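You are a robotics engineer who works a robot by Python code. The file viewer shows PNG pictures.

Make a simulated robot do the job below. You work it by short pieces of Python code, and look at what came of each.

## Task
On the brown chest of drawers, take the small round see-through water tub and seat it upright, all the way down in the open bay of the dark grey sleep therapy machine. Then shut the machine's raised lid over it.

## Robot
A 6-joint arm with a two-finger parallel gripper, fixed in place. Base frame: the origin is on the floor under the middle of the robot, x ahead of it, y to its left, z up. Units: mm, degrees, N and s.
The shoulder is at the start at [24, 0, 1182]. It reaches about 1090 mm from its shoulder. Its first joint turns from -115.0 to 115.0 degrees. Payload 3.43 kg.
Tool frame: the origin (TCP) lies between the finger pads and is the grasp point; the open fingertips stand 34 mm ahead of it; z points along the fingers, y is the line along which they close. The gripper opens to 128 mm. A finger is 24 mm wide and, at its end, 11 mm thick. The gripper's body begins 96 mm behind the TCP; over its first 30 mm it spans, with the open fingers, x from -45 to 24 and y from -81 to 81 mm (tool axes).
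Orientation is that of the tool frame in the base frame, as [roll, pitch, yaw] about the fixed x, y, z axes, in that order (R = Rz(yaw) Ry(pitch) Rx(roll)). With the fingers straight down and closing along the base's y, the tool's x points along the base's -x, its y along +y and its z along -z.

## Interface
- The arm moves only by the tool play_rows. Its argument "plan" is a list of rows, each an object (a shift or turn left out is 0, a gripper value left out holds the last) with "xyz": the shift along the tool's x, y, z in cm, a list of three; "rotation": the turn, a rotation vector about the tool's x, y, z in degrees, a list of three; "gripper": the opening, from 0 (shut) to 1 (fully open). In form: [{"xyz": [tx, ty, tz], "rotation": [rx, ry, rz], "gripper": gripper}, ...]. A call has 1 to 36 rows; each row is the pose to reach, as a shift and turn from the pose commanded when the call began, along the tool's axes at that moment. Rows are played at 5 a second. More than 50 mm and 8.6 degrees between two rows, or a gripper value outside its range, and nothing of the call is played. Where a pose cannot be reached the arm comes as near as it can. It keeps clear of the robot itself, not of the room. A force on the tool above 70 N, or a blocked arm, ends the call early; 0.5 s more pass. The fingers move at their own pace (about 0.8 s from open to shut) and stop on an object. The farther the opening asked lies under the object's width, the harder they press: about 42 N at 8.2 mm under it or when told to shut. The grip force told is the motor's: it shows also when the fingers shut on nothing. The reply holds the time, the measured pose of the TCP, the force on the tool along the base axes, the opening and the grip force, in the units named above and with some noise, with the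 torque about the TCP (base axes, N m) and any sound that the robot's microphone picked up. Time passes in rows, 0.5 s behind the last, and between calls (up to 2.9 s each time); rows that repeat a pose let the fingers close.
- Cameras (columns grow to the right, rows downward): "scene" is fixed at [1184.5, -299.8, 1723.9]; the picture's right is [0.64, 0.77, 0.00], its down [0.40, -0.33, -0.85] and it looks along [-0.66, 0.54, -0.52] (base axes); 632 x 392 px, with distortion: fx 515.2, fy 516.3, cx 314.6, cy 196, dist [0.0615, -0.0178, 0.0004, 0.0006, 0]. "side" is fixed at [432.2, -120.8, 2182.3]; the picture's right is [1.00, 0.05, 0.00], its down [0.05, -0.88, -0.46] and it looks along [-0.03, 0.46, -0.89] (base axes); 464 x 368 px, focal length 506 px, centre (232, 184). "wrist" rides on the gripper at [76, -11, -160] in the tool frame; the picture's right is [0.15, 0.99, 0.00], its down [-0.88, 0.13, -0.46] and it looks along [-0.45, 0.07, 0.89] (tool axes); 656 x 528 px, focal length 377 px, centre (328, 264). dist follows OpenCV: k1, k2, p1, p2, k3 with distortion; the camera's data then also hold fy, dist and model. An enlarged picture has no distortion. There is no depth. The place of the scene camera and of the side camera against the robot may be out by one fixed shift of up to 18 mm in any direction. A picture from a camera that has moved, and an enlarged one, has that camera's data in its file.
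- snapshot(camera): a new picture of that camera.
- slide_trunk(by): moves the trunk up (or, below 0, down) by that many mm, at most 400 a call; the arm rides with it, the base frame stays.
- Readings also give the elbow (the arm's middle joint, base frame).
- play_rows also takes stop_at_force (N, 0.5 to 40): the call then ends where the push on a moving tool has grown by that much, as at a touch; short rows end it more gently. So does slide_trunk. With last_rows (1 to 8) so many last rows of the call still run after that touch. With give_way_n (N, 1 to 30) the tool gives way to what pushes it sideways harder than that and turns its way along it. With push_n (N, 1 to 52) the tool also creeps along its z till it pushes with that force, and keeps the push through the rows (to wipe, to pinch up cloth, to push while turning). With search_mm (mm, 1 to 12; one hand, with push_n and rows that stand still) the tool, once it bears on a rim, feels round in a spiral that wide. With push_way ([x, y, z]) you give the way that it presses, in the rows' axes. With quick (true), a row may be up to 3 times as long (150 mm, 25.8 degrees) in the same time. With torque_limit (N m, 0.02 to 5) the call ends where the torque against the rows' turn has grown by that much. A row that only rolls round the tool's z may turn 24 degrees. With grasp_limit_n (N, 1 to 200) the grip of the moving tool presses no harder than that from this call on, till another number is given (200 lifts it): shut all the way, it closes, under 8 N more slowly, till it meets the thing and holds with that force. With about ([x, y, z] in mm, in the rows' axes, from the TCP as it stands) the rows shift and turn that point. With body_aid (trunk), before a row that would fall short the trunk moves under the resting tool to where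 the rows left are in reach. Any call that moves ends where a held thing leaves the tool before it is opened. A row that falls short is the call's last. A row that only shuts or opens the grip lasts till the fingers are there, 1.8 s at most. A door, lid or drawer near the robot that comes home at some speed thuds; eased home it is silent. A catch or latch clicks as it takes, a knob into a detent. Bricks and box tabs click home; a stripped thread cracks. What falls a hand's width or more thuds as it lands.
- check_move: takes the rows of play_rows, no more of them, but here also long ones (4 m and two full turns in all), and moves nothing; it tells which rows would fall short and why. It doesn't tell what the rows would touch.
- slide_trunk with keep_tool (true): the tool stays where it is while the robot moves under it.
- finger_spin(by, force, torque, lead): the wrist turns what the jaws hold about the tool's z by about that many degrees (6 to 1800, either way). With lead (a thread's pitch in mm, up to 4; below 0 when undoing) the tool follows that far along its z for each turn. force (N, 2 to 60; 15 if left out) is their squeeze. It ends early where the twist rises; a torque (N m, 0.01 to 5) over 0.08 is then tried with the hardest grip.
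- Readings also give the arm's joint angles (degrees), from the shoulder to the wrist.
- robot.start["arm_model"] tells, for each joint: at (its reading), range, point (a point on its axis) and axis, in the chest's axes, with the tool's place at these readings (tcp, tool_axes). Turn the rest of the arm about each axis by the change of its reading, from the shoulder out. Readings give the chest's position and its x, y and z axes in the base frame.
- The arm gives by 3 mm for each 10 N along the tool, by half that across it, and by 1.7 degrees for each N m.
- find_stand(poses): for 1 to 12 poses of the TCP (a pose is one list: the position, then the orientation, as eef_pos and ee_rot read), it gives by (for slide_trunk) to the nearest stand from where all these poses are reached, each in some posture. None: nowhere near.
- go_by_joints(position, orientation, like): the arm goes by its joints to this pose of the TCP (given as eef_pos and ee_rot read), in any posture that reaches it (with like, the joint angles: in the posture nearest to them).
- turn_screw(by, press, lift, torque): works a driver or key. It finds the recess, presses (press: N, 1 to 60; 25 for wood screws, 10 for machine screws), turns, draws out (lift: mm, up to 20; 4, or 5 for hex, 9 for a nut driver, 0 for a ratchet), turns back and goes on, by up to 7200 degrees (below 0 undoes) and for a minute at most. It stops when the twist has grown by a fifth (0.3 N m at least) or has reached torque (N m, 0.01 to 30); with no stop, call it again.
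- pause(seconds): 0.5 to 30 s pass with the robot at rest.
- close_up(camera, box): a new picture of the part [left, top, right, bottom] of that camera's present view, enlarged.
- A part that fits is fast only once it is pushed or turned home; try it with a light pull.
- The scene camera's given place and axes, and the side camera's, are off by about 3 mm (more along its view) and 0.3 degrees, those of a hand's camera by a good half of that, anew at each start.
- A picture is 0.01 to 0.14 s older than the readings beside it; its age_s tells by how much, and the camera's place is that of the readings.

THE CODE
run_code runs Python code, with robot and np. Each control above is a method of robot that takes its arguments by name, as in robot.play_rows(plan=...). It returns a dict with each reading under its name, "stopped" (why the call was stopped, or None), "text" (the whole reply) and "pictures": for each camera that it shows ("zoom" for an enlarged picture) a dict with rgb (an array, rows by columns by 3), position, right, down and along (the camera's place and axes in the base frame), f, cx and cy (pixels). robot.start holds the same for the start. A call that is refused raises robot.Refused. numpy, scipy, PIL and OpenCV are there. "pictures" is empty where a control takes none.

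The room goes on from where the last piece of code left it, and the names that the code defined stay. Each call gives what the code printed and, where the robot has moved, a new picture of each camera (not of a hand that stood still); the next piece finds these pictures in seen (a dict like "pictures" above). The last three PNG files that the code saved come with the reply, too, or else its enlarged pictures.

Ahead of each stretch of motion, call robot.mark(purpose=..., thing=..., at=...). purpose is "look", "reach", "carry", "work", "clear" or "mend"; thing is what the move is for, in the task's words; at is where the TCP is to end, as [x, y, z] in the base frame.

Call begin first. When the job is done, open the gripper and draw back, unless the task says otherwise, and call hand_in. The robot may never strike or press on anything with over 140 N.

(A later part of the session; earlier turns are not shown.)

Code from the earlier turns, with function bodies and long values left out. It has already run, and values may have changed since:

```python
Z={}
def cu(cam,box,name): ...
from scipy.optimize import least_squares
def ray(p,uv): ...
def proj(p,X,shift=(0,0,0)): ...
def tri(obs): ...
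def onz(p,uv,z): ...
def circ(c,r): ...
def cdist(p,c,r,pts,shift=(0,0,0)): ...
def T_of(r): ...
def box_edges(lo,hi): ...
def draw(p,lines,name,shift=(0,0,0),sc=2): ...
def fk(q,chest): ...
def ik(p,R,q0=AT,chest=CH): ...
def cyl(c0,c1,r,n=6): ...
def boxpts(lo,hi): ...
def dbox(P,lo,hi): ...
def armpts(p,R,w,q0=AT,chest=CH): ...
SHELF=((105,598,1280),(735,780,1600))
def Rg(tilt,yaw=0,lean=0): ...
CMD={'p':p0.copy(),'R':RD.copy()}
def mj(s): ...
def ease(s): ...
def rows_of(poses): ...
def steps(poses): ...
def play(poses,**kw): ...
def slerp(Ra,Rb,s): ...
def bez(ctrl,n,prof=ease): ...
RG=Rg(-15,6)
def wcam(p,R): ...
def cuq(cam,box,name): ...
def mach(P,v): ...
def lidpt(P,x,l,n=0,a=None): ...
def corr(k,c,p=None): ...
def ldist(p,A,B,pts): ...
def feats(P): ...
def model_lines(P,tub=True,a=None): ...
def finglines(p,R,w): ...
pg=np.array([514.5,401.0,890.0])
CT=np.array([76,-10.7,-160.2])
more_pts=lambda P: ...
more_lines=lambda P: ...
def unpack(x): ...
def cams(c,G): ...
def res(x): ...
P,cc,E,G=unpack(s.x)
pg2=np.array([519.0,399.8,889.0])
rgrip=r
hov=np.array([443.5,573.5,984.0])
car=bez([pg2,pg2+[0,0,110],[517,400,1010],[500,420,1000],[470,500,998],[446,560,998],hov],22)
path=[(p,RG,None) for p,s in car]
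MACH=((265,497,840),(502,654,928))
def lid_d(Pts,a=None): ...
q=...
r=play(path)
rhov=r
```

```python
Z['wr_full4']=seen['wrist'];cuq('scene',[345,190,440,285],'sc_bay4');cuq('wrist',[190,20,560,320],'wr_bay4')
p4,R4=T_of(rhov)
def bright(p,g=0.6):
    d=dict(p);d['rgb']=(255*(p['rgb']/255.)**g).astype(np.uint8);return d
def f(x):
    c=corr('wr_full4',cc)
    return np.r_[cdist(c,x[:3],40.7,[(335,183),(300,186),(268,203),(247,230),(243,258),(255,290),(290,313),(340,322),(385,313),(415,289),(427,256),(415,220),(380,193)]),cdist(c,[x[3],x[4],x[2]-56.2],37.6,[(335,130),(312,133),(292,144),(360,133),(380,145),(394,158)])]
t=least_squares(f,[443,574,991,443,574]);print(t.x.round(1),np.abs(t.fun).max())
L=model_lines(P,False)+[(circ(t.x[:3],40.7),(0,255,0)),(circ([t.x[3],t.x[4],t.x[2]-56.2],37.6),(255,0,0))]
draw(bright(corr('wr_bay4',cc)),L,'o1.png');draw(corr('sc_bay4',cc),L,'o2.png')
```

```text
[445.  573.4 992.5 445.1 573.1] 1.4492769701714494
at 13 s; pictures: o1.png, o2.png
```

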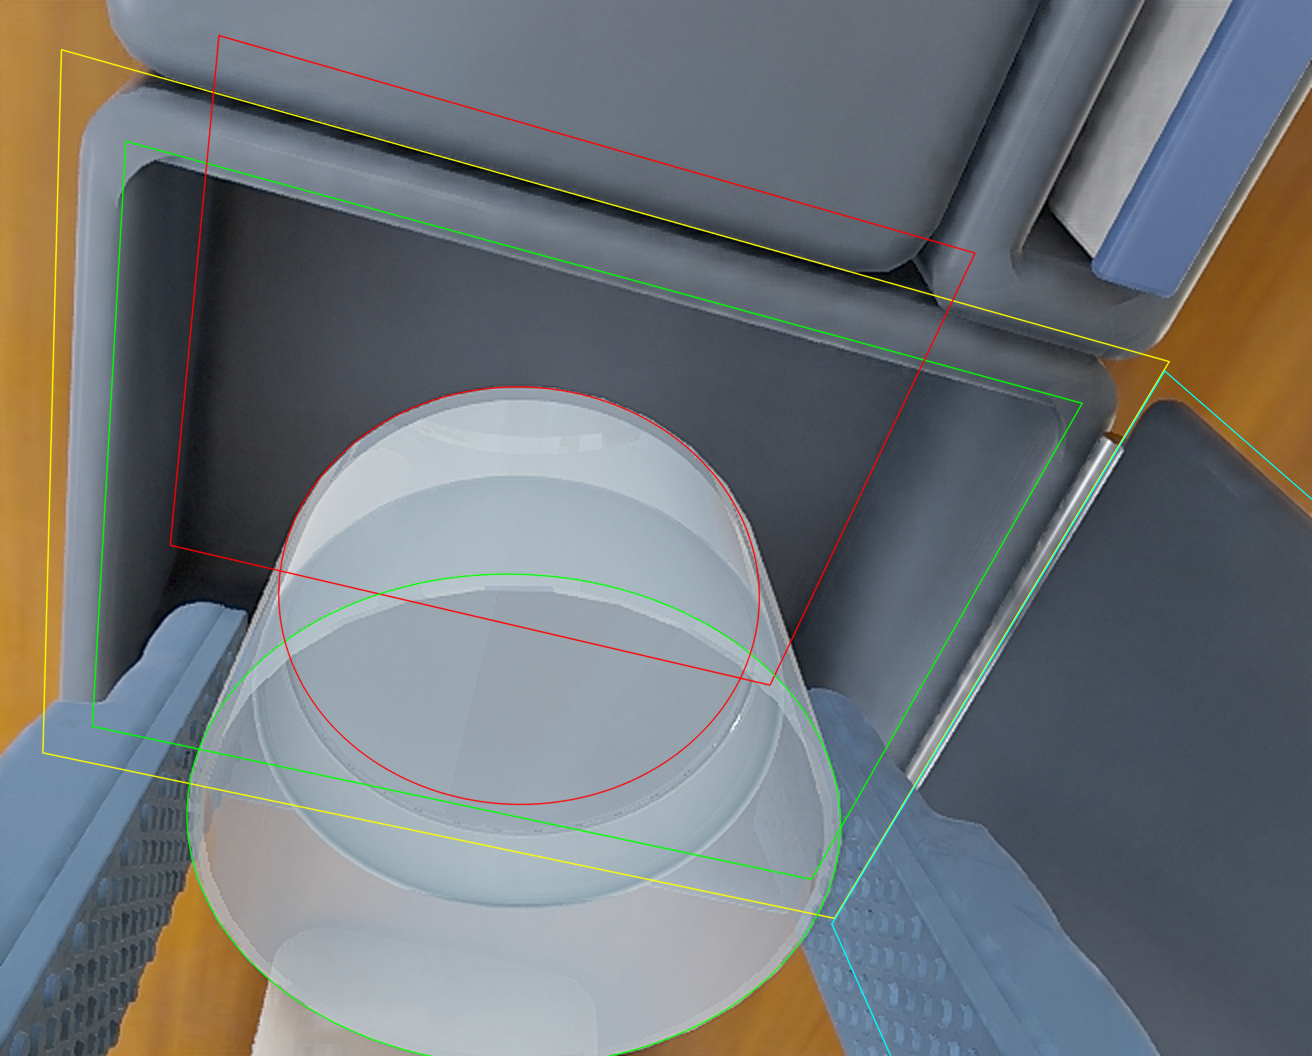

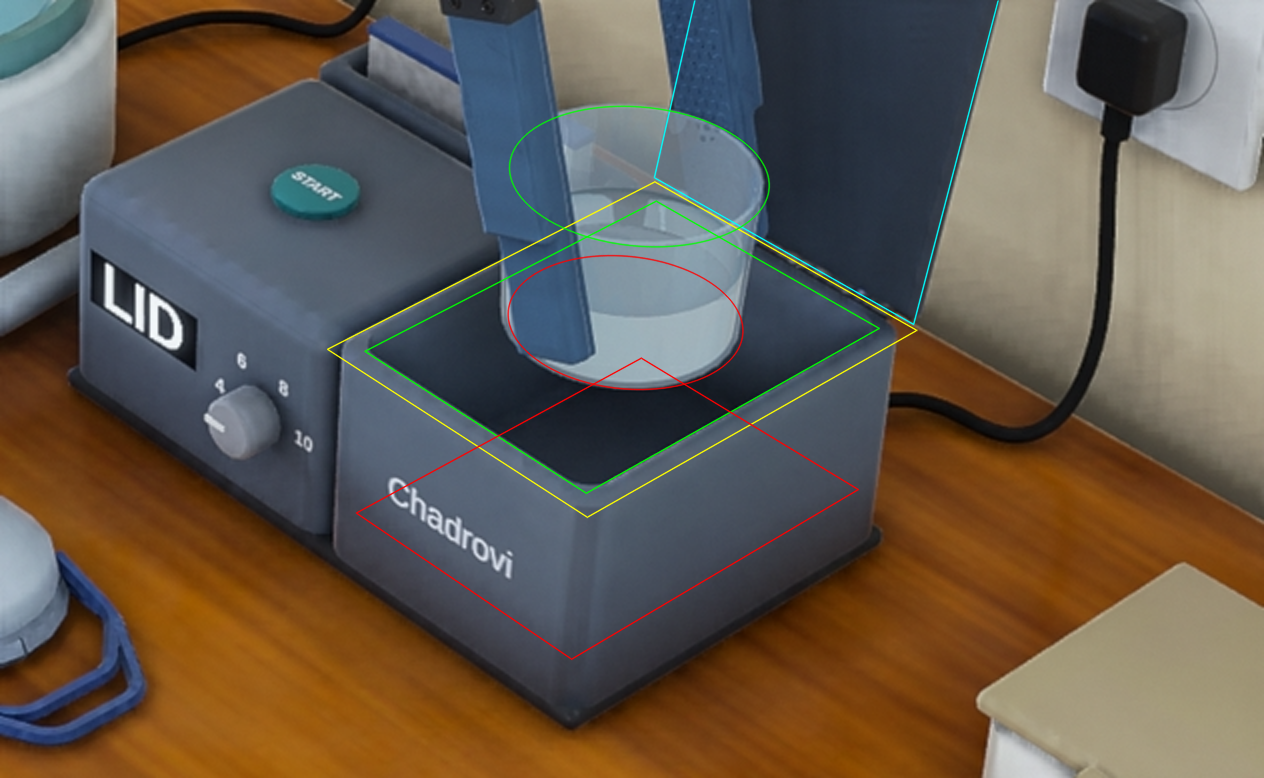

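```python
zs=list(np.arange(980,919,-5.))+[916,913]+list(np.arange(911,892,-1.5))
path=[(np.array([443.3,min(575.0,573.5+0.75*(i+1)),z]),RG,None) for i,z in enumerate(zs)]
print(len(path))
robot.mark(purpose='carry',thing='water tub',at=[443.3,575,908])
r=play(path,stop_at_force=4);rset=r
```

```text
28
time_s: 16.9
eef_pos: [442.7, 577.3, 913.5]
ee_rot: [180.0, 15.1, -173.9]
force: [0.4, 0.0, -1.8]
moment: [0.0, 0.0, 0.02]
gripper_width: 80.8
gripper_force: 20.7
joint angles: [-58.1, 49.2, 0.0, 86.0, -20.0, 37.0, 67.2]
elbow: [205.3, 294.8, 1425.2]
joints allow a turn about the tool's z of: [100.0, -240.0]
trunk travel left (down, up): [-697.0, 93.0]
chest position: [24.5, 0.6, 1181.7]
chest axes: [[1.0, 0.0, 0.0], [0.0, 1.0, -0.0002], [0.0, 0.0002, 1.0]]
stopped in row 17: the force on the tool changed by as much as was asked; the commanded pose now lies on the row's line, as far along as the tool got
cmd [442.7 577.3 913.5] [ 180.    15.1 -173.9]
at 17 s; pictures: scene, wrist, side
```

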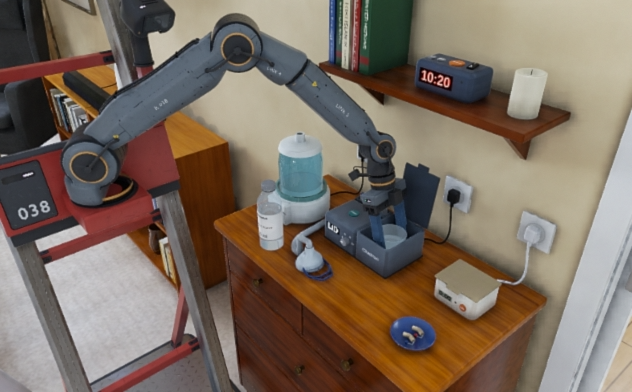

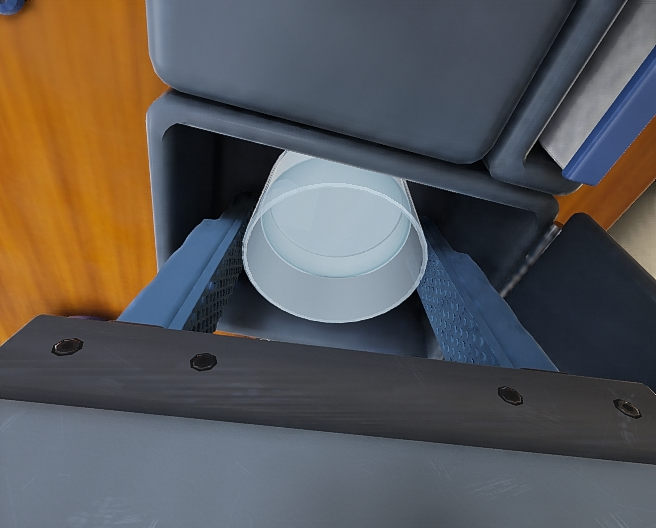

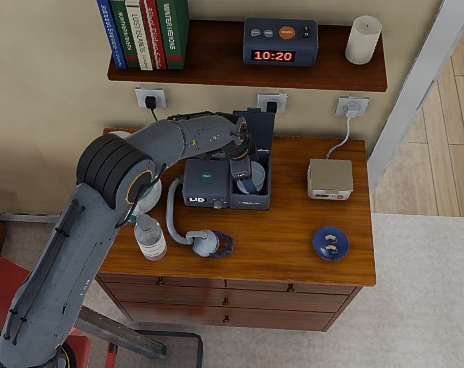

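```python
CMD['p']=np.array([443.3,575.0,913.0]);CMD['R']=RG
print(seen['wrist']['position']-RG@CT)
b=CMD['p'].copy()
r=play([(b+[0,0,-1.2],RG,None),(b+[0,0,-2.2],RG,None),(b+[0,0,-2.2],RG,None)])
```

```text
[443.225432   574.14890061 912.72893006]
time_s: 17.5
eef_pos: [442.8, 577.5, 913.3]
ee_rot: [180.0, 15.2, -173.9]
force: [-0.4, -0.4, 2.9]
moment: [0.0, 0.02, 0.0]
gripper_width: 80.8
gripper_force: 20.6
joint angles: [-58.1, 49.3, 0.0, 85.9, -20.0, 37.0, 67.2]
elbow: [205.3, 294.8, 1425.2]
joints allow a turn about the tool's z of: [100.0, -240.0]
trunk travel left (down, up): [-697.0, 93.0]
chest position: [24.5, 0.5, 1181.7]
chest axes: [[1.0, 0.0, 0.0], [0.0, 1.0, -0.0001], [0.0, 0.0001, 1.0]]
cmd [443.3 575.  910.8] [-180.   15. -174.]
at 18 s; pictures: scene, wrist, side
```

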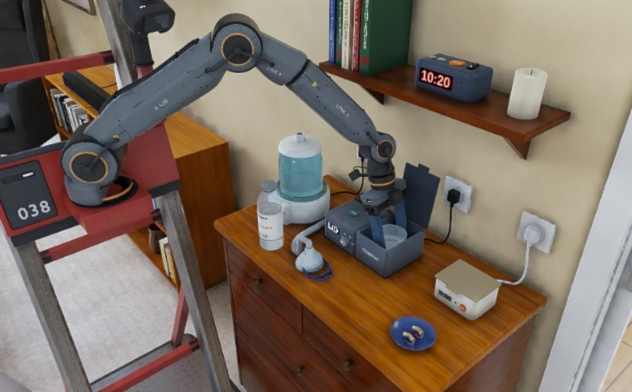

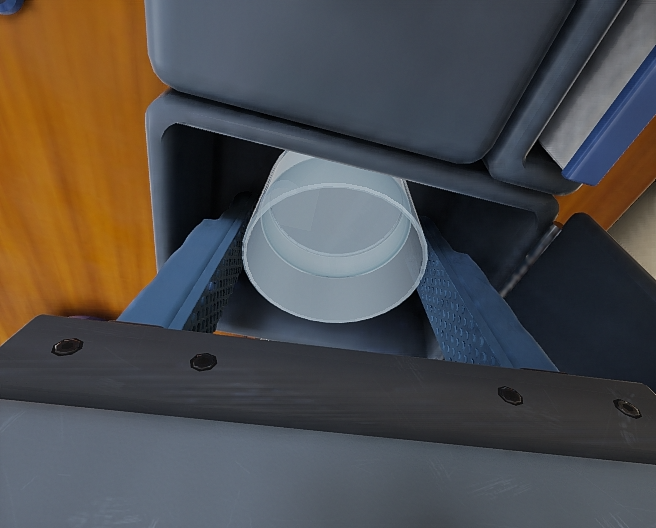

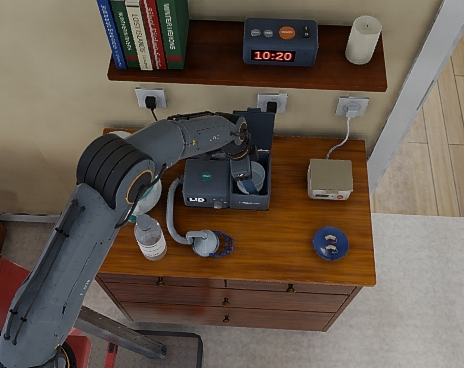

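```python
Z['wr_full5']=seen['wrist'];cuq('wrist',[130,70,610,360],'wr_bay5');cuq('scene',[345,205,440,285],'sc_bay5')
draw(bright(corr('wr_bay5',cc)),model_lines(P,False),'o1.png')
def Rb(beta): return Rg(0,0,90-beta)
XL=444.0
def cage(a,beta,d,v):
    R=Rb(beta);T=lidpt(P,0,P['tl'],0,a);T[0]=XL
    return T+(d-34)*R[:,2]-v*R[:,1],R
pl,RL=cage(P['la'],45,16,13);print(pl)
prel=pl+[0,-50,0]
b=CMD['p'].copy()
pts=bez([b,b+[0,0,70],[443.5,575,1000],[444,560,1050],[444,570,1088],prel],16)
def sm(t): t=np.clip(t,0,1);return t*t*(3-2*t)
ret=[(p,slerp(RG,RL,sm((s-0.26)/0.74)),90) for p,s in pts]
print(steps(ret))
q=np.array(r['joint angles'])
def report(path,q,a=None):
    for i,(p,R,w) in enumerate(path):
        o,q,e=armpts(p,R,w,q)
        print(p.round(0),q.round(0),'shelf',[round(float(dbox(o[k],*SHELF))) for k in ('wrist','fore','body')],'tipz',round(o['fing'][:,2].min()),'lid',round(lid_d(o['body'])),round(lid_d(o['fing'])))
    return q
q=report(ret+[(pl+[0,-25,0],RL,90),(pl,RL,90),(pl,RL,36)],q)
```

```text
[ 444.          659.33454784 1092.96462784]
(np.float64(19.65321853979339), np.float64(8.859647901933378))
[443. 575. 913.] [-58.  49.   0.  86. -20.  37.  67.] shelf [83, 55, 197] tipz 877 lid 19 11
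[443. 575. 918.] [-58.  49.  -0.  86. -20.  37.  67.] shelf [78, 52, 191] tipz 883 lid 20 11
[443. 575. 928.] [-58.  48.  -0.  86. -19.  38.  66.] shelf [69, 47, 182] tipz 892 lid 22 13
[443. 575. 940.] [-58.  47.  -0.  86. -19.  39.  66.] shelf [58, 40, 169] tipz 904 lid 24 15
[443. 575. 956.] [-58.  45.  -0.  86. -18.  40.  65.] shelf [45, 30, 154] tipz 920 lid 27 16
[443. 574. 973.] [-58.  44.   0.  87. -17.  41.  64.] shelf [32, 21, 136] tipz 936 lid 32 19
[443. 573. 992.] [-57.  41.   0.  89. -13.  39.  60.] shelf [22, 20, 117] tipz 952 lid 44 22
[ 444.  571. 1011.] [-54.  38.   0.  92.  -3.  34.  52.] shelf [31, 42, 102] tipz 965 lid 64 26
[ 444.  571. 1031.] [-51.  34.   0.  96.  13.  29.  38.] shelf [60, 76, 83] tipz 979 lid 91 30
[ 444.  572. 1050.] [-49.  32.   0.  99.  33.  27.  20.] shelf [93, 106, 73] tipz 992 lid 117 32
[ 444.  576. 1067.] [-47.  31.   0. 101.  50.  28.   4.] shelf [115, 127, 72] tipz 1006 lid 138 33
[ 444.  584. 1080.] [-45.  31.   0. 101.  61.  30.  -5.] shelf [123, 137, 70] tipz 1017 lid 149 30
[ 444.  593. 1088.] [-45.  31.   0. 101.  66.  32.  -9.] shelf [123, 137, 65] tipz 1025 lid 153 24
[ 444.  602. 1091.] [-45.  32.   0. 100.  68.  32. -10.] shelf [118, 132, 60] tipz 1028 lid 151 21
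[ 444.  607. 1093.] [-46.  32.   0.  99.  68.  32.  -9.] shelf [113, 128, 56] tipz 1029 lid 148 18
[ 444.  609. 1093.] [-46.  32.   0.  99.  68.  32.  -9.] shelf [112, 126, 54] tipz 1029 lid 147 17
[ 444.  634. 1093.] [-47.  34.   0.  95.  66.  32.  -5.] shelf [87, 102, 37] tipz 1029 lid 129 13
[ 444.  659. 1093.] [-49.  36.   0.  92.  64.  31.  -1.] shelf [62, 78, 31] tipz 1029 lid 111 17
[ 444.  659. 1093.] [-49.  36.   0.  92.  64.  31.  -1.] shelf [62, 78, 31] tipz 1048 lid 111 1
at 18 s; pictures: o1.png
```

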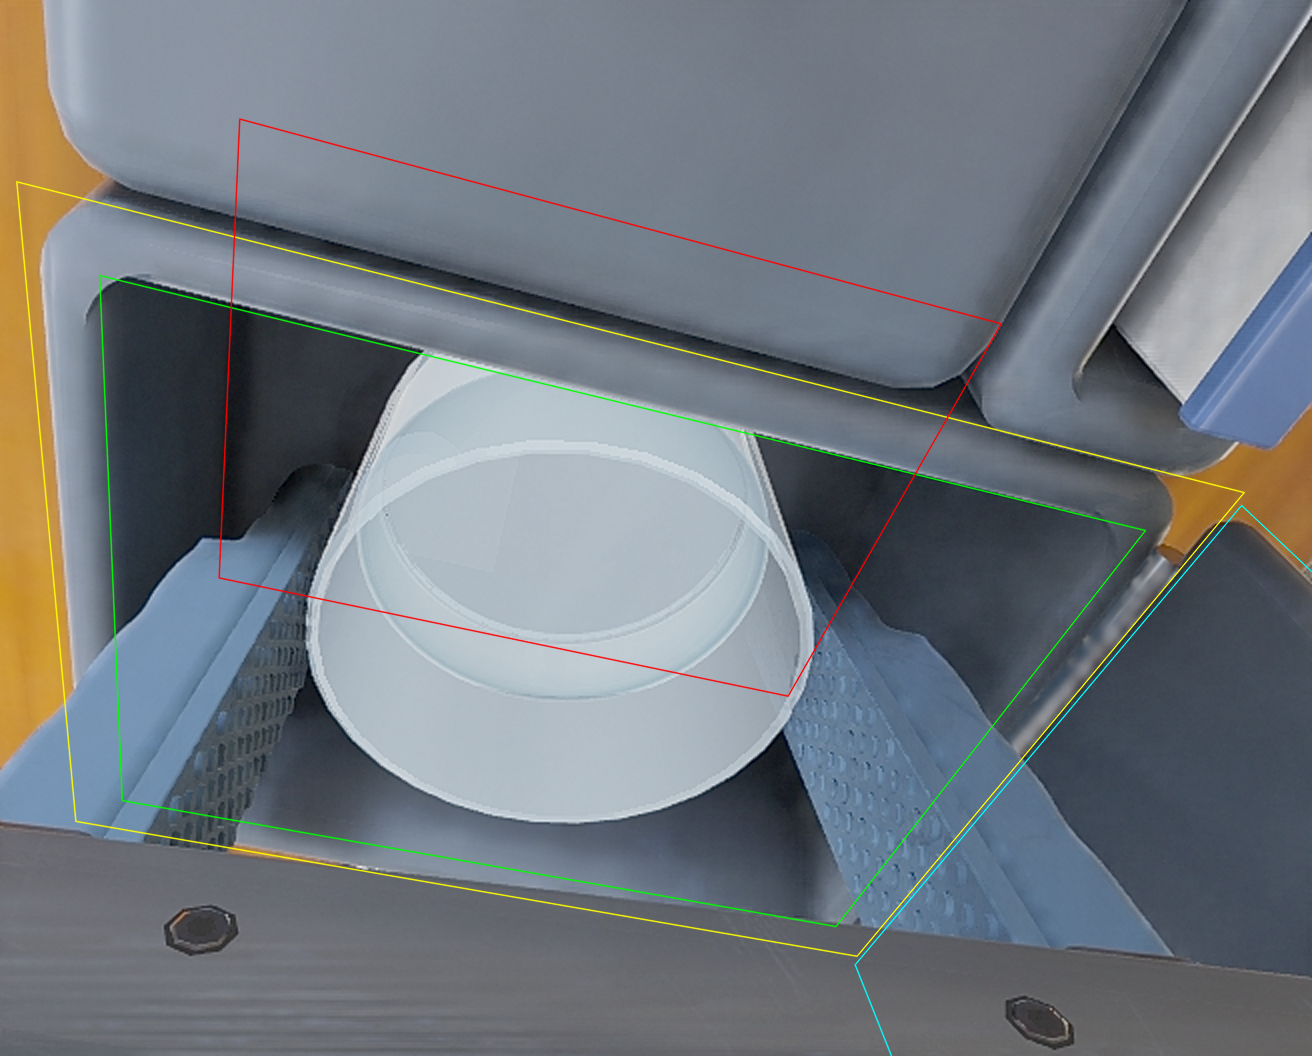

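```python
pts=bez([b,b+[0,0,70],[443.5,575,1000],[444,558,1050],[444,570,1088],prel+[0,8,0]],22)
ret=[(p,slerp(RG,RL,sm((s-0.24)/0.76)),90) for p,s in pts]
print(steps(ret));print(robot.check_move(plan=rows_of(ret))['text'])
robot.mark(purpose='clear',thing='water tub',at=b.tolist())
r=play([(b,RG,90)])
if r['gripper_width']>86 and r['gripper_force']<3:
    robot.mark(purpose='reach',thing="machine's raised lid",at=ret[-1][0].tolist())
    r=play(ret);rprel=r
```

```text
(np.float64(14.761091141729718), np.float64(6.428704202669107))
every row is in reach
time_s: 18.7
eef_pos: [442.7, 577.8, 913.3]
ee_rot: [180.0, 15.1, -173.9]
force: [0.1, -0.4, -0.6]
mean force: [0.08, 0.3, -0.17]
moment: [0.01, 0.0, -0.01]
gripper_width: 89.8
gripper_force: 0.1
joint angles: [-58.1, 49.3, 0.0, 85.9, -19.9, 37.1, 67.2]
elbow: [205.3, 294.8, 1425.2]
joints allow a turn about the tool's z of: [100.0, -240.0]
trunk travel left (down, up): [-697.0, 93.0]
chest position: [24.5, 0.6, 1181.7]
chest axes: [[1.0, 0.0, 0.0], [0.0, 1.0, -0.0002], [0.0, 0.0002, 1.0]]
cmd [443.3 575.  910.8] [-180.   15. -174.]
time_s: 23.5
eef_pos: [443.8, 618.6, 1093.6]
ee_rot: [135.3, 0.1, 179.8]
force: [0.5, 0.3, 0.2]
moment: [0.0, 0.0, 0.01]
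gripper_width: 89.8
gripper_force: 0.0
joint angles: [-46.5, 32.8, 0.0, 97.6, 66.8, 31.8, -7.1]
elbow: [205.2, 188.3, 1512.7]
joints allow a turn about the tool's z of: [180.0, -160.0]
trunk travel left (down, up): [-697.0, 93.0]
chest position: [24.5, 0.6, 1181.7]
chest axes: [[1.0, 0.0, 0.0], [0.0, 1.0, -0.0002], [0.0, 0.0002, 1.0]]
cmd [ 444.   617.3 1093. ] [135.   0. 180.]
at 24 s; pictures: scene, wrist, side
```

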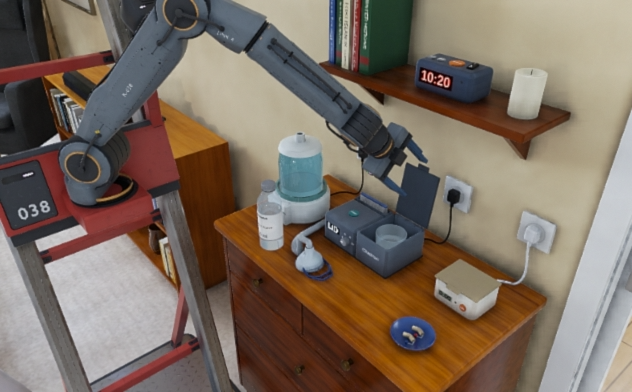

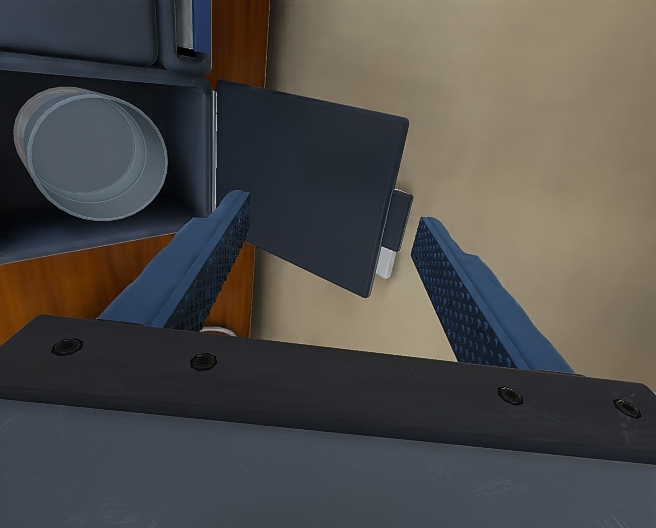

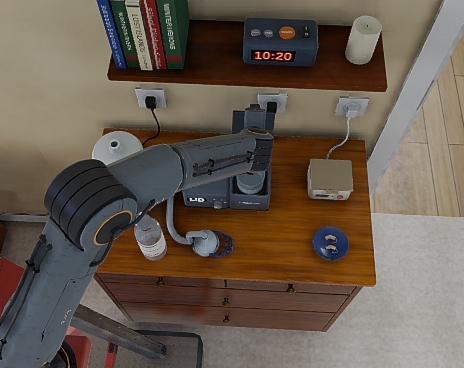

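```python
Z['wr_full6']=seen['wrist'];cuq('wrist',[190,65,470,310],'wr_lid6');cuq('scene',[350,135,460,280],'sc_lid6');cuq('wrist',[0,55,250,270],'wr_bay6')
L=model_lines(P,False)+[(circ([444.5,575,920.7],40.7),(0,255,0)),(circ([444.5,575,864.5],37.6),(255,0,0))]+finglines(CMD['p'],CMD['R'],89.8)
draw(bright(corr('wr_lid6',cc)),L,'o1.png');draw(corr('sc_lid6',cc),L,'o2.png');draw(bright(corr('wr_bay6',cc)),L,'o3.png')
```

```text
at 24 s; pictures: o1.png, o2.png, o3.png
```

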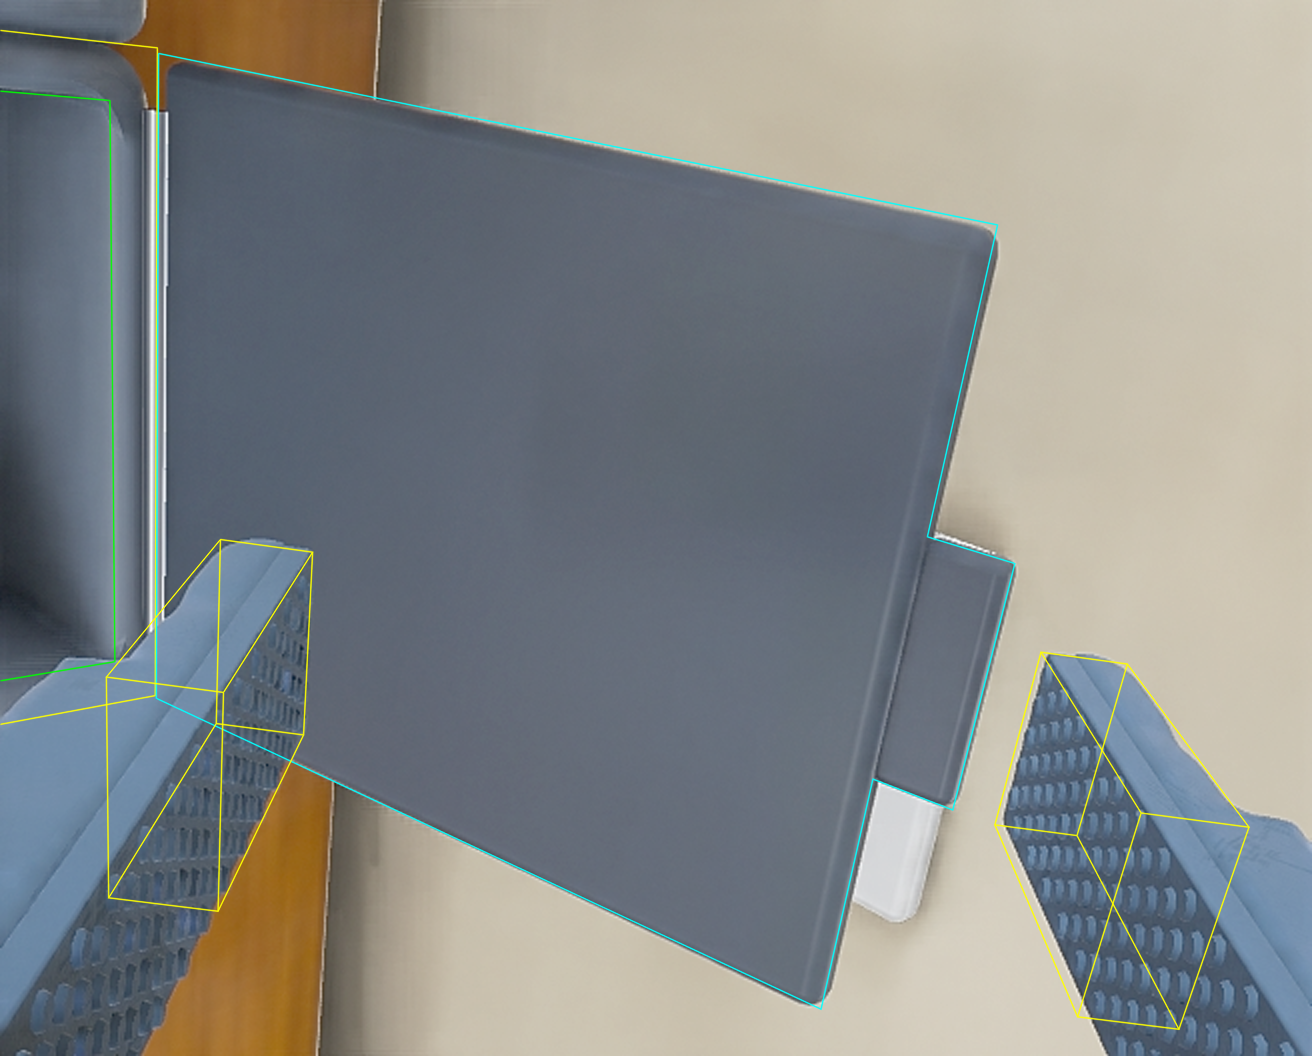

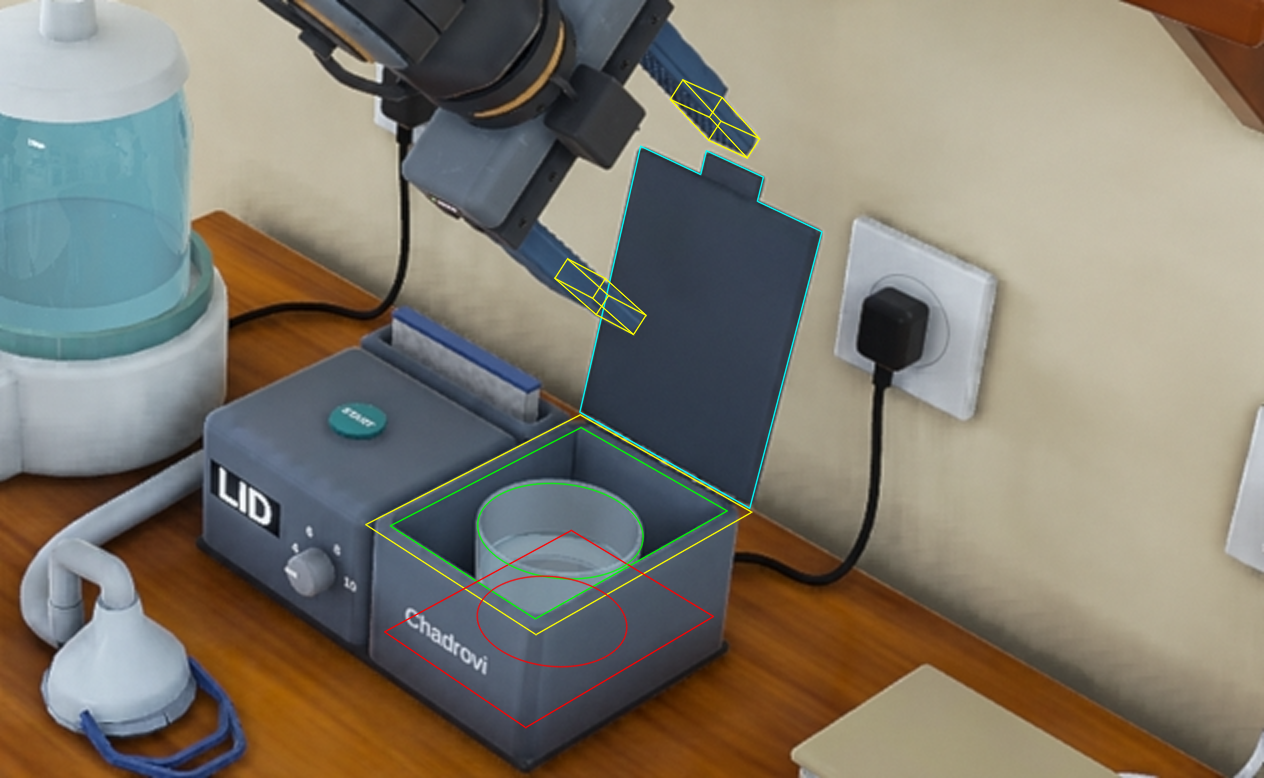

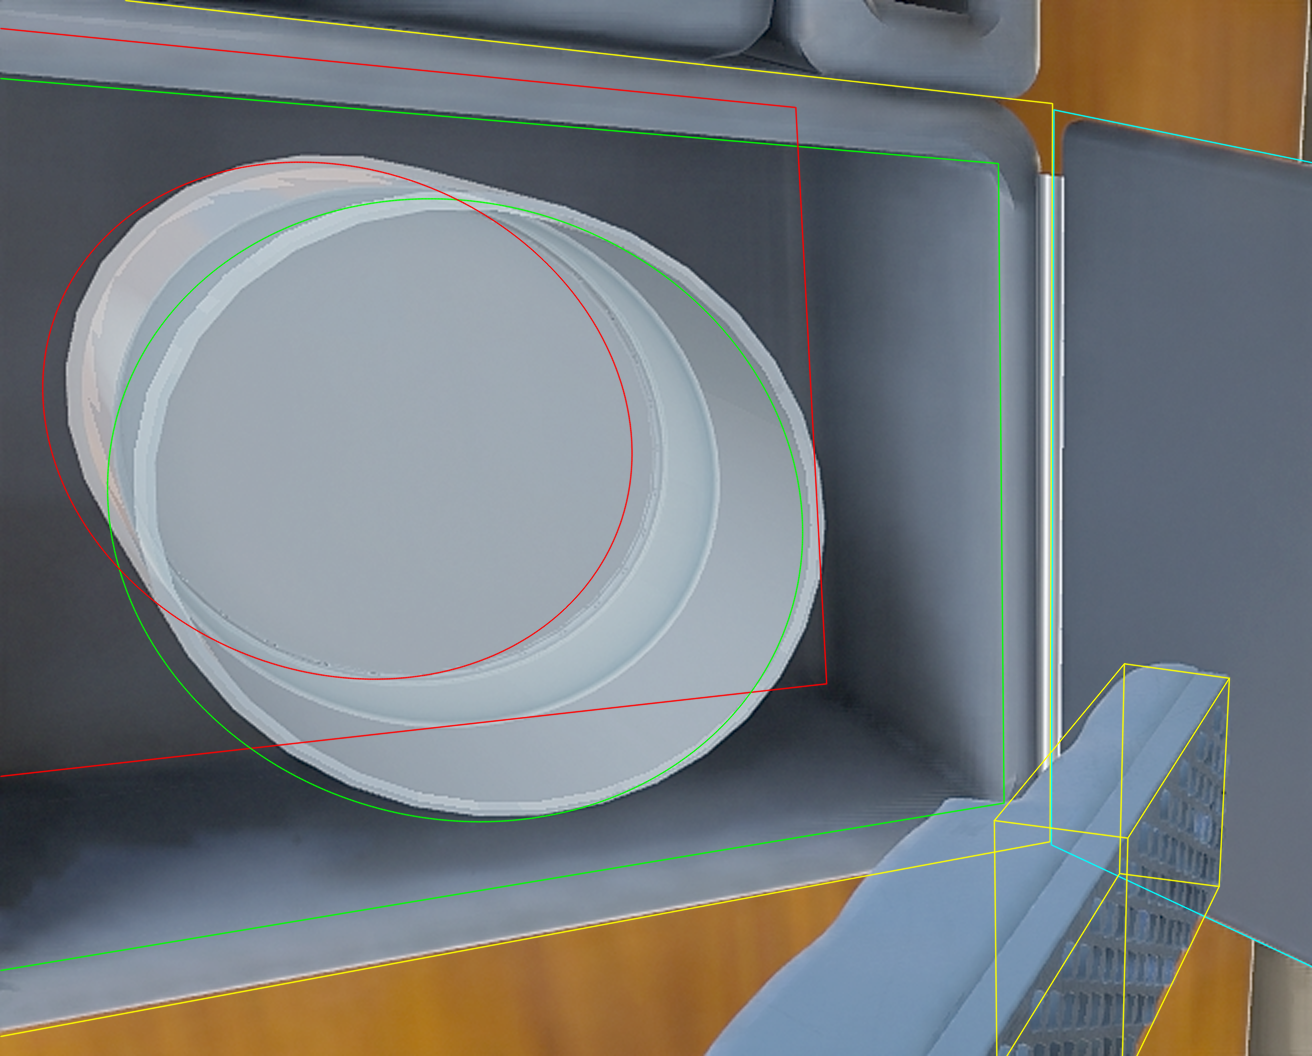

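```python
pl,RL=cage(P['la'],45,15,18.5);print(pl)
a0=CMD['p'].copy()
pts=bez([a0,a0+[0,25,0],pl],6)
path=[(p,RL,w) for (p,s),w in zip(pts,[90,90,84,70,56,46])]
q=report(path,np.array(r['joint angles']))
robot.mark(purpose='reach',thing="machine's raised lid",at=pl.tolist())
r=play(path)
```

```text
[ 444.          654.73835376 1089.78264732]
[ 444.  620. 1093.] [-47.  33.   0.  97.  67.  32.  -7.] shelf [101, 116, 47] tipz 1029 lid 139 11
[ 444.  627. 1093.] [-47.  34.  -0.  96.  67.  32.  -6.] shelf [94, 109, 42] tipz 1029 lid 134 11
[ 444.  636. 1092.] [-48.  34.   0.  95.  66.  32.  -5.] shelf [85, 100, 37] tipz 1031 lid 127 11
[ 444.  645. 1091.] [-48.  35.   0.  94.  65.  31.  -4.] shelf [76, 91, 34] tipz 1035 lid 120 9
[ 444.  652. 1090.] [-49.  36.   0.  93.  65.  31.  -3.] shelf [69, 84, 34] tipz 1039 lid 115 6
[ 444.  655. 1090.] [-49.  36.   0.  92.  65.  31.  -3.] shelf [67, 82, 35] tipz 1042 lid 112 3
time_s: 25.7
eef_pos: [443.4, 655.8, 1090.6]
ee_rot: [135.1, 0.1, 180.0]
force: [-0.5, -0.1, -0.5]
moment: [-0.03, -0.01, -0.02]
gripper_width: 69.6
gripper_force: 0.1
joint angles: [-48.8, 36.2, 0.0, 92.1, 64.0, 31.1, -2.3]
elbow: [208.4, 211.5, 1497.3]
joints allow a turn about the tool's z of: [170.0, -170.0]
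trunk travel left (down, up): [-697.0, 93.0]
chest position: [24.5, 0.6, 1181.7]
chest axes: [[1.0, 0.0, 0.0], [0.0, 1.0, -0.0001], [0.0, 0.0001, 1.0]]
cmd [ 444.   654.7 1089.8] [135.   0. 180.]
at 26 s; pictures: scene, wrist, side
```

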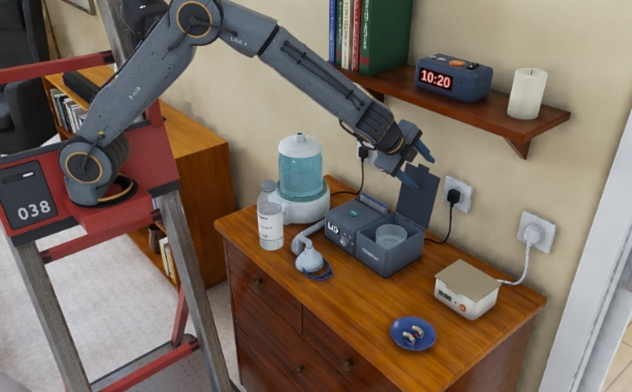

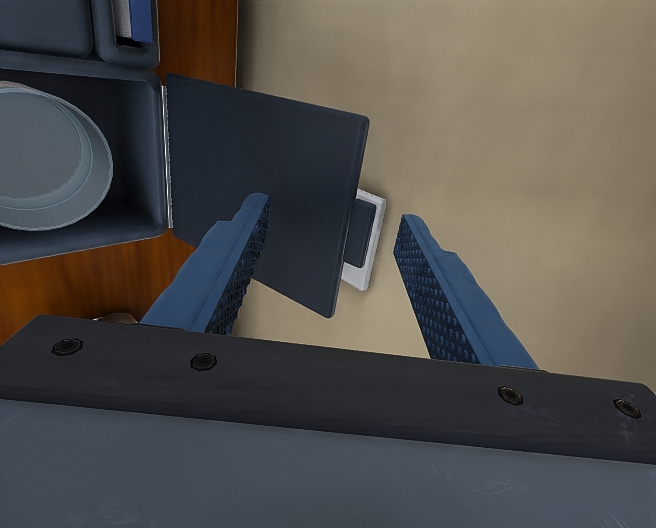

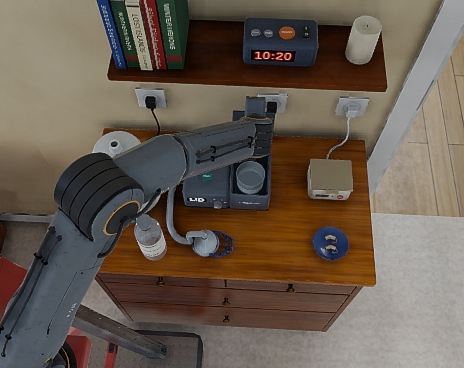

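```python
cuq('wrist',[230,100,450,340],'wr_lid7')
draw(bright(corr('wr_lid7',cc)),model_lines(P,False)+finglines(CMD['p'],CMD['R'],46),'o1.png',sc=1)
H=np.array([XL,651.5,929.0])
def polar(X): D=X-H;return np.hypot(D[1],D[2]),np.degrees(np.arctan2(D[2],-D[1]))
r0,ph0=polar(pl+34*RL[:,2]);print(r0,ph0)
def arc(ph):
    s=(ph0-ph)/ph0;R=Rb(45+10*s);rr=r0+(138.5-r0)*s-3*np.sin(np.pi*s)
    return H+rr*np.array([0,-np.cos(np.radians(ph)),np.sin(np.radians(ph))])-34*R[:,2],R,46
for ph in (ph0,80,60,40,20,10,0,-3):
    p,R,_=arc(ph);u=p+R@[0,23,34];l=p+R@[0,-23,34];print(ph,p.round(1),np.round(polar(u),1),np.round(polar(l),1),u.round(1),l.round(1))
q=report([arc(ph) for ph in (ph0,90,80,60,40,20,0)],np.array(r['joint angles']))
```

```text
139.4356597491799 101.28244481950954
101.28244481950954 [ 444.   654.7 1089.8] [159.1 105.9] [121.   95.2] [ 444.  695. 1082.] [ 444.   662.5 1049.5]
80 [ 444.   604.5 1089.2] [151.1  87.3] [126.4  71.2] [ 444.   644.5 1080. ] [ 444.   610.8 1048.7]
60 [ 444.   561.1 1072.6] [142.3  69.1] [133.7  50.3] [ 444.   600.8 1062. ] [ 444.   566.  1031.9]
40 [ 444.   525.9 1042.9] [133.5  49.7] [142.2  30.9] [ 444.   565.2 1030.9] [ 444.   529.4 1002. ]
20 [ 444.   502.4 1003. ] [125.9  28.8] [150.7  12.6] [444.  541.2 989.7] [444.  504.4 962. ]
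10 [444.  495.9 980.4] [122.8  17.7] [154.5   3.9] [444.  534.5 966.4] [444.  497.3 939.4]
0 [444.  493.5 956.9] [120.4   6.3] [157.9  -4.8] [444.  531.8 942.2] [444.  494.2 915.8]
-3 [444.  493.6 949.7] [119.8   2.8] [158.8  -7.4] [444.  531.8 934.8] [444.  494.  908.6]
[ 444.  655. 1090.] [-49.  36.  -0.  92.  65.  31.  -3.] shelf [67, 82, 35] tipz 1042 lid 112 3
[ 444.  628. 1092.] [-47.  34.  -0.  96.  64.  32.  -4.] shelf [89, 105, 39] tipz 1044 lid 132 2
[ 444.  604. 1089.] [-46.  32.  -0.  99.  63.  32.  -5.] shelf [110, 124, 55] tipz 1041 lid 146 25
[ 444.  561. 1073.] [-43.  30.  -0. 104.  64.  32.  -9.] shelf [148, 160, 94] tipz 1025 lid 162 64
[ 444.  526. 1043.] [-41.  30.  -0. 108.  66.  31. -14.] shelf [181, 188, 135] tipz 995 lid 174 93
[ 444.  502. 1003.] [-40.  33.  -0. 110.  69.  30. -20.] shelf [206, 211, 174] tipz 955 lid 181 109
[444. 493. 957.] [-40.  37.  -0. 111.  73.  27. -26.] shelf [223, 227, 208] tipz 909 lid 177 109
at 27 s; pictures: o1.png
```

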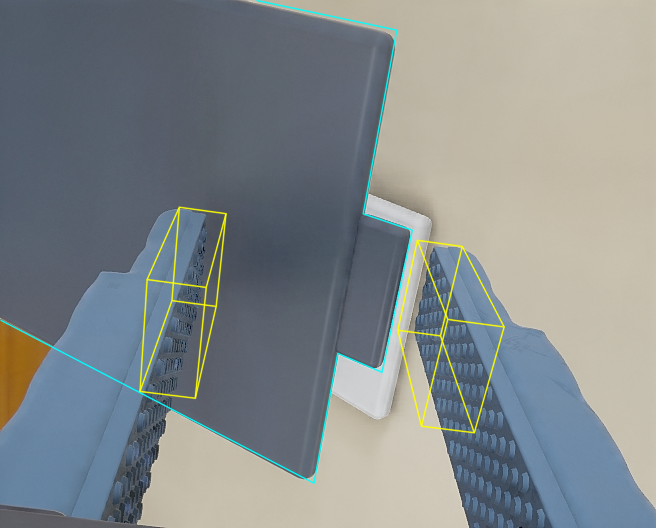

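```python
def arc(ph):
    s=(ph0-ph)/ph0;R=Rb(45+10*s);rr=float(np.interp(ph,[-10,0,20,50,ph0-4,ph0],[138.5,138.5,137,136,136,r0]))
    return H+rr*np.array([0,-np.cos(np.radians(ph)),np.sin(np.radians(ph))])-34*R[:,2],R,46
path=[arc(ph0)]+[arc(ph) for ph in np.linspace(ph0,70,17)[1:]]
robot.mark(purpose='work',thing="machine's lid",at=arc(-3)[0].tolist())
r=play(path,stop_at_force=9)
```

```text
time_s: 30.4
eef_pos: [442.7, 582.1, 1082.2]
ee_rot: [138.2, 0.0, -180.0]
force: [0.5, 1.0, 0.0]
moment: [0.0, -0.02, -0.01]
gripper_width: 45.7
gripper_force: 0.1
joint angles: [-44.7, 31.1, 0.0, 101.1, 63.4, 32.1, -6.3]
elbow: [203.4, 181.2, 1523.1]
joints allow a turn about the tool's z of: [180.0, -160.0]
trunk travel left (down, up): [-697.0, 93.0]
chest position: [24.6, 0.6, 1181.7]
chest axes: [[1.0, 0.0, -0.0001], [0.0, 1.0, -0.0002], [0.0001, 0.0002, 1.0]]
cmd [ 444.   582.3 1082.1] [138.1   0.  180. ]
at 30 s; pictures: scene, wrist, side
```

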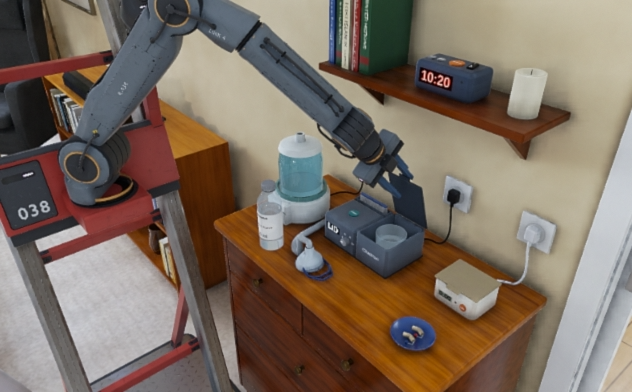

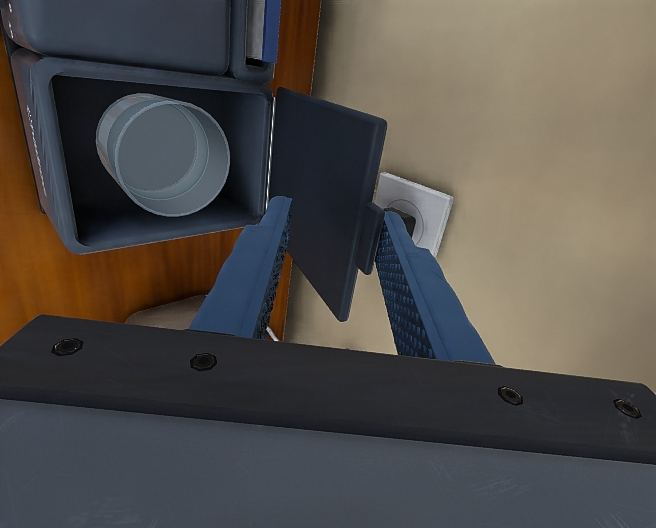

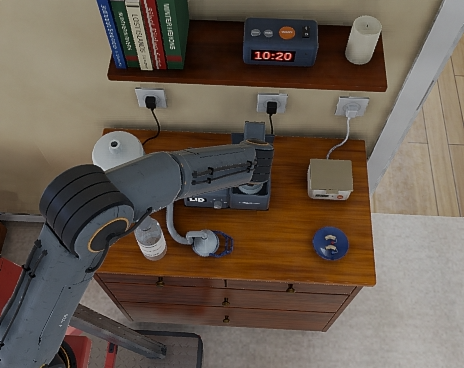

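```python
Z['wr_full8']=seen['wrist']
path=[arc(70+(11-70)*ease(i/13)) for i in range(1,14)]
r=play(path)
cuq('wrist',[150,40,560,350],'wr_lid9');cuq('scene',[335,190,440,290],'sc_lid9')
L=model_lines(P,False,a=18)+finglines(CMD['p'],CMD['R'],45.7)
draw(bright(corr('wr_lid9',cc)),L,'o1.png');draw(corr('sc_lid9',cc),L,'o2.png')
```

```text
time_s: 33.6
eef_pos: [443.7, 497.3, 983.9]
ee_rot: [143.9, -0.2, -179.9]
force: [-0.6, 0.6, -0.1]
moment: [0.0, 0.01, 0.03]
gripper_width: 45.7
gripper_force: 0.2
joint angles: [-39.7, 34.4, 0.0, 110.4, 70.4, 28.9, -22.2]
elbow: [231.7, 172.4, 1506.1]
joints allow a turn about the tool's z of: [190.0, -150.0]
trunk travel left (down, up): [-697.0, 93.0]
chest position: [24.5, 0.6, 1181.7]
chest axes: [[1.0, 0.0, 0.0], [0.0, 1.0, -0.0001], [0.0, 0.0001, 1.0]]
cmd [444.  496.3 982.7] [ 143.9    0.  -180. ]
at 34 s; pictures: scene, wrist, side, o1.png, o2.png
```

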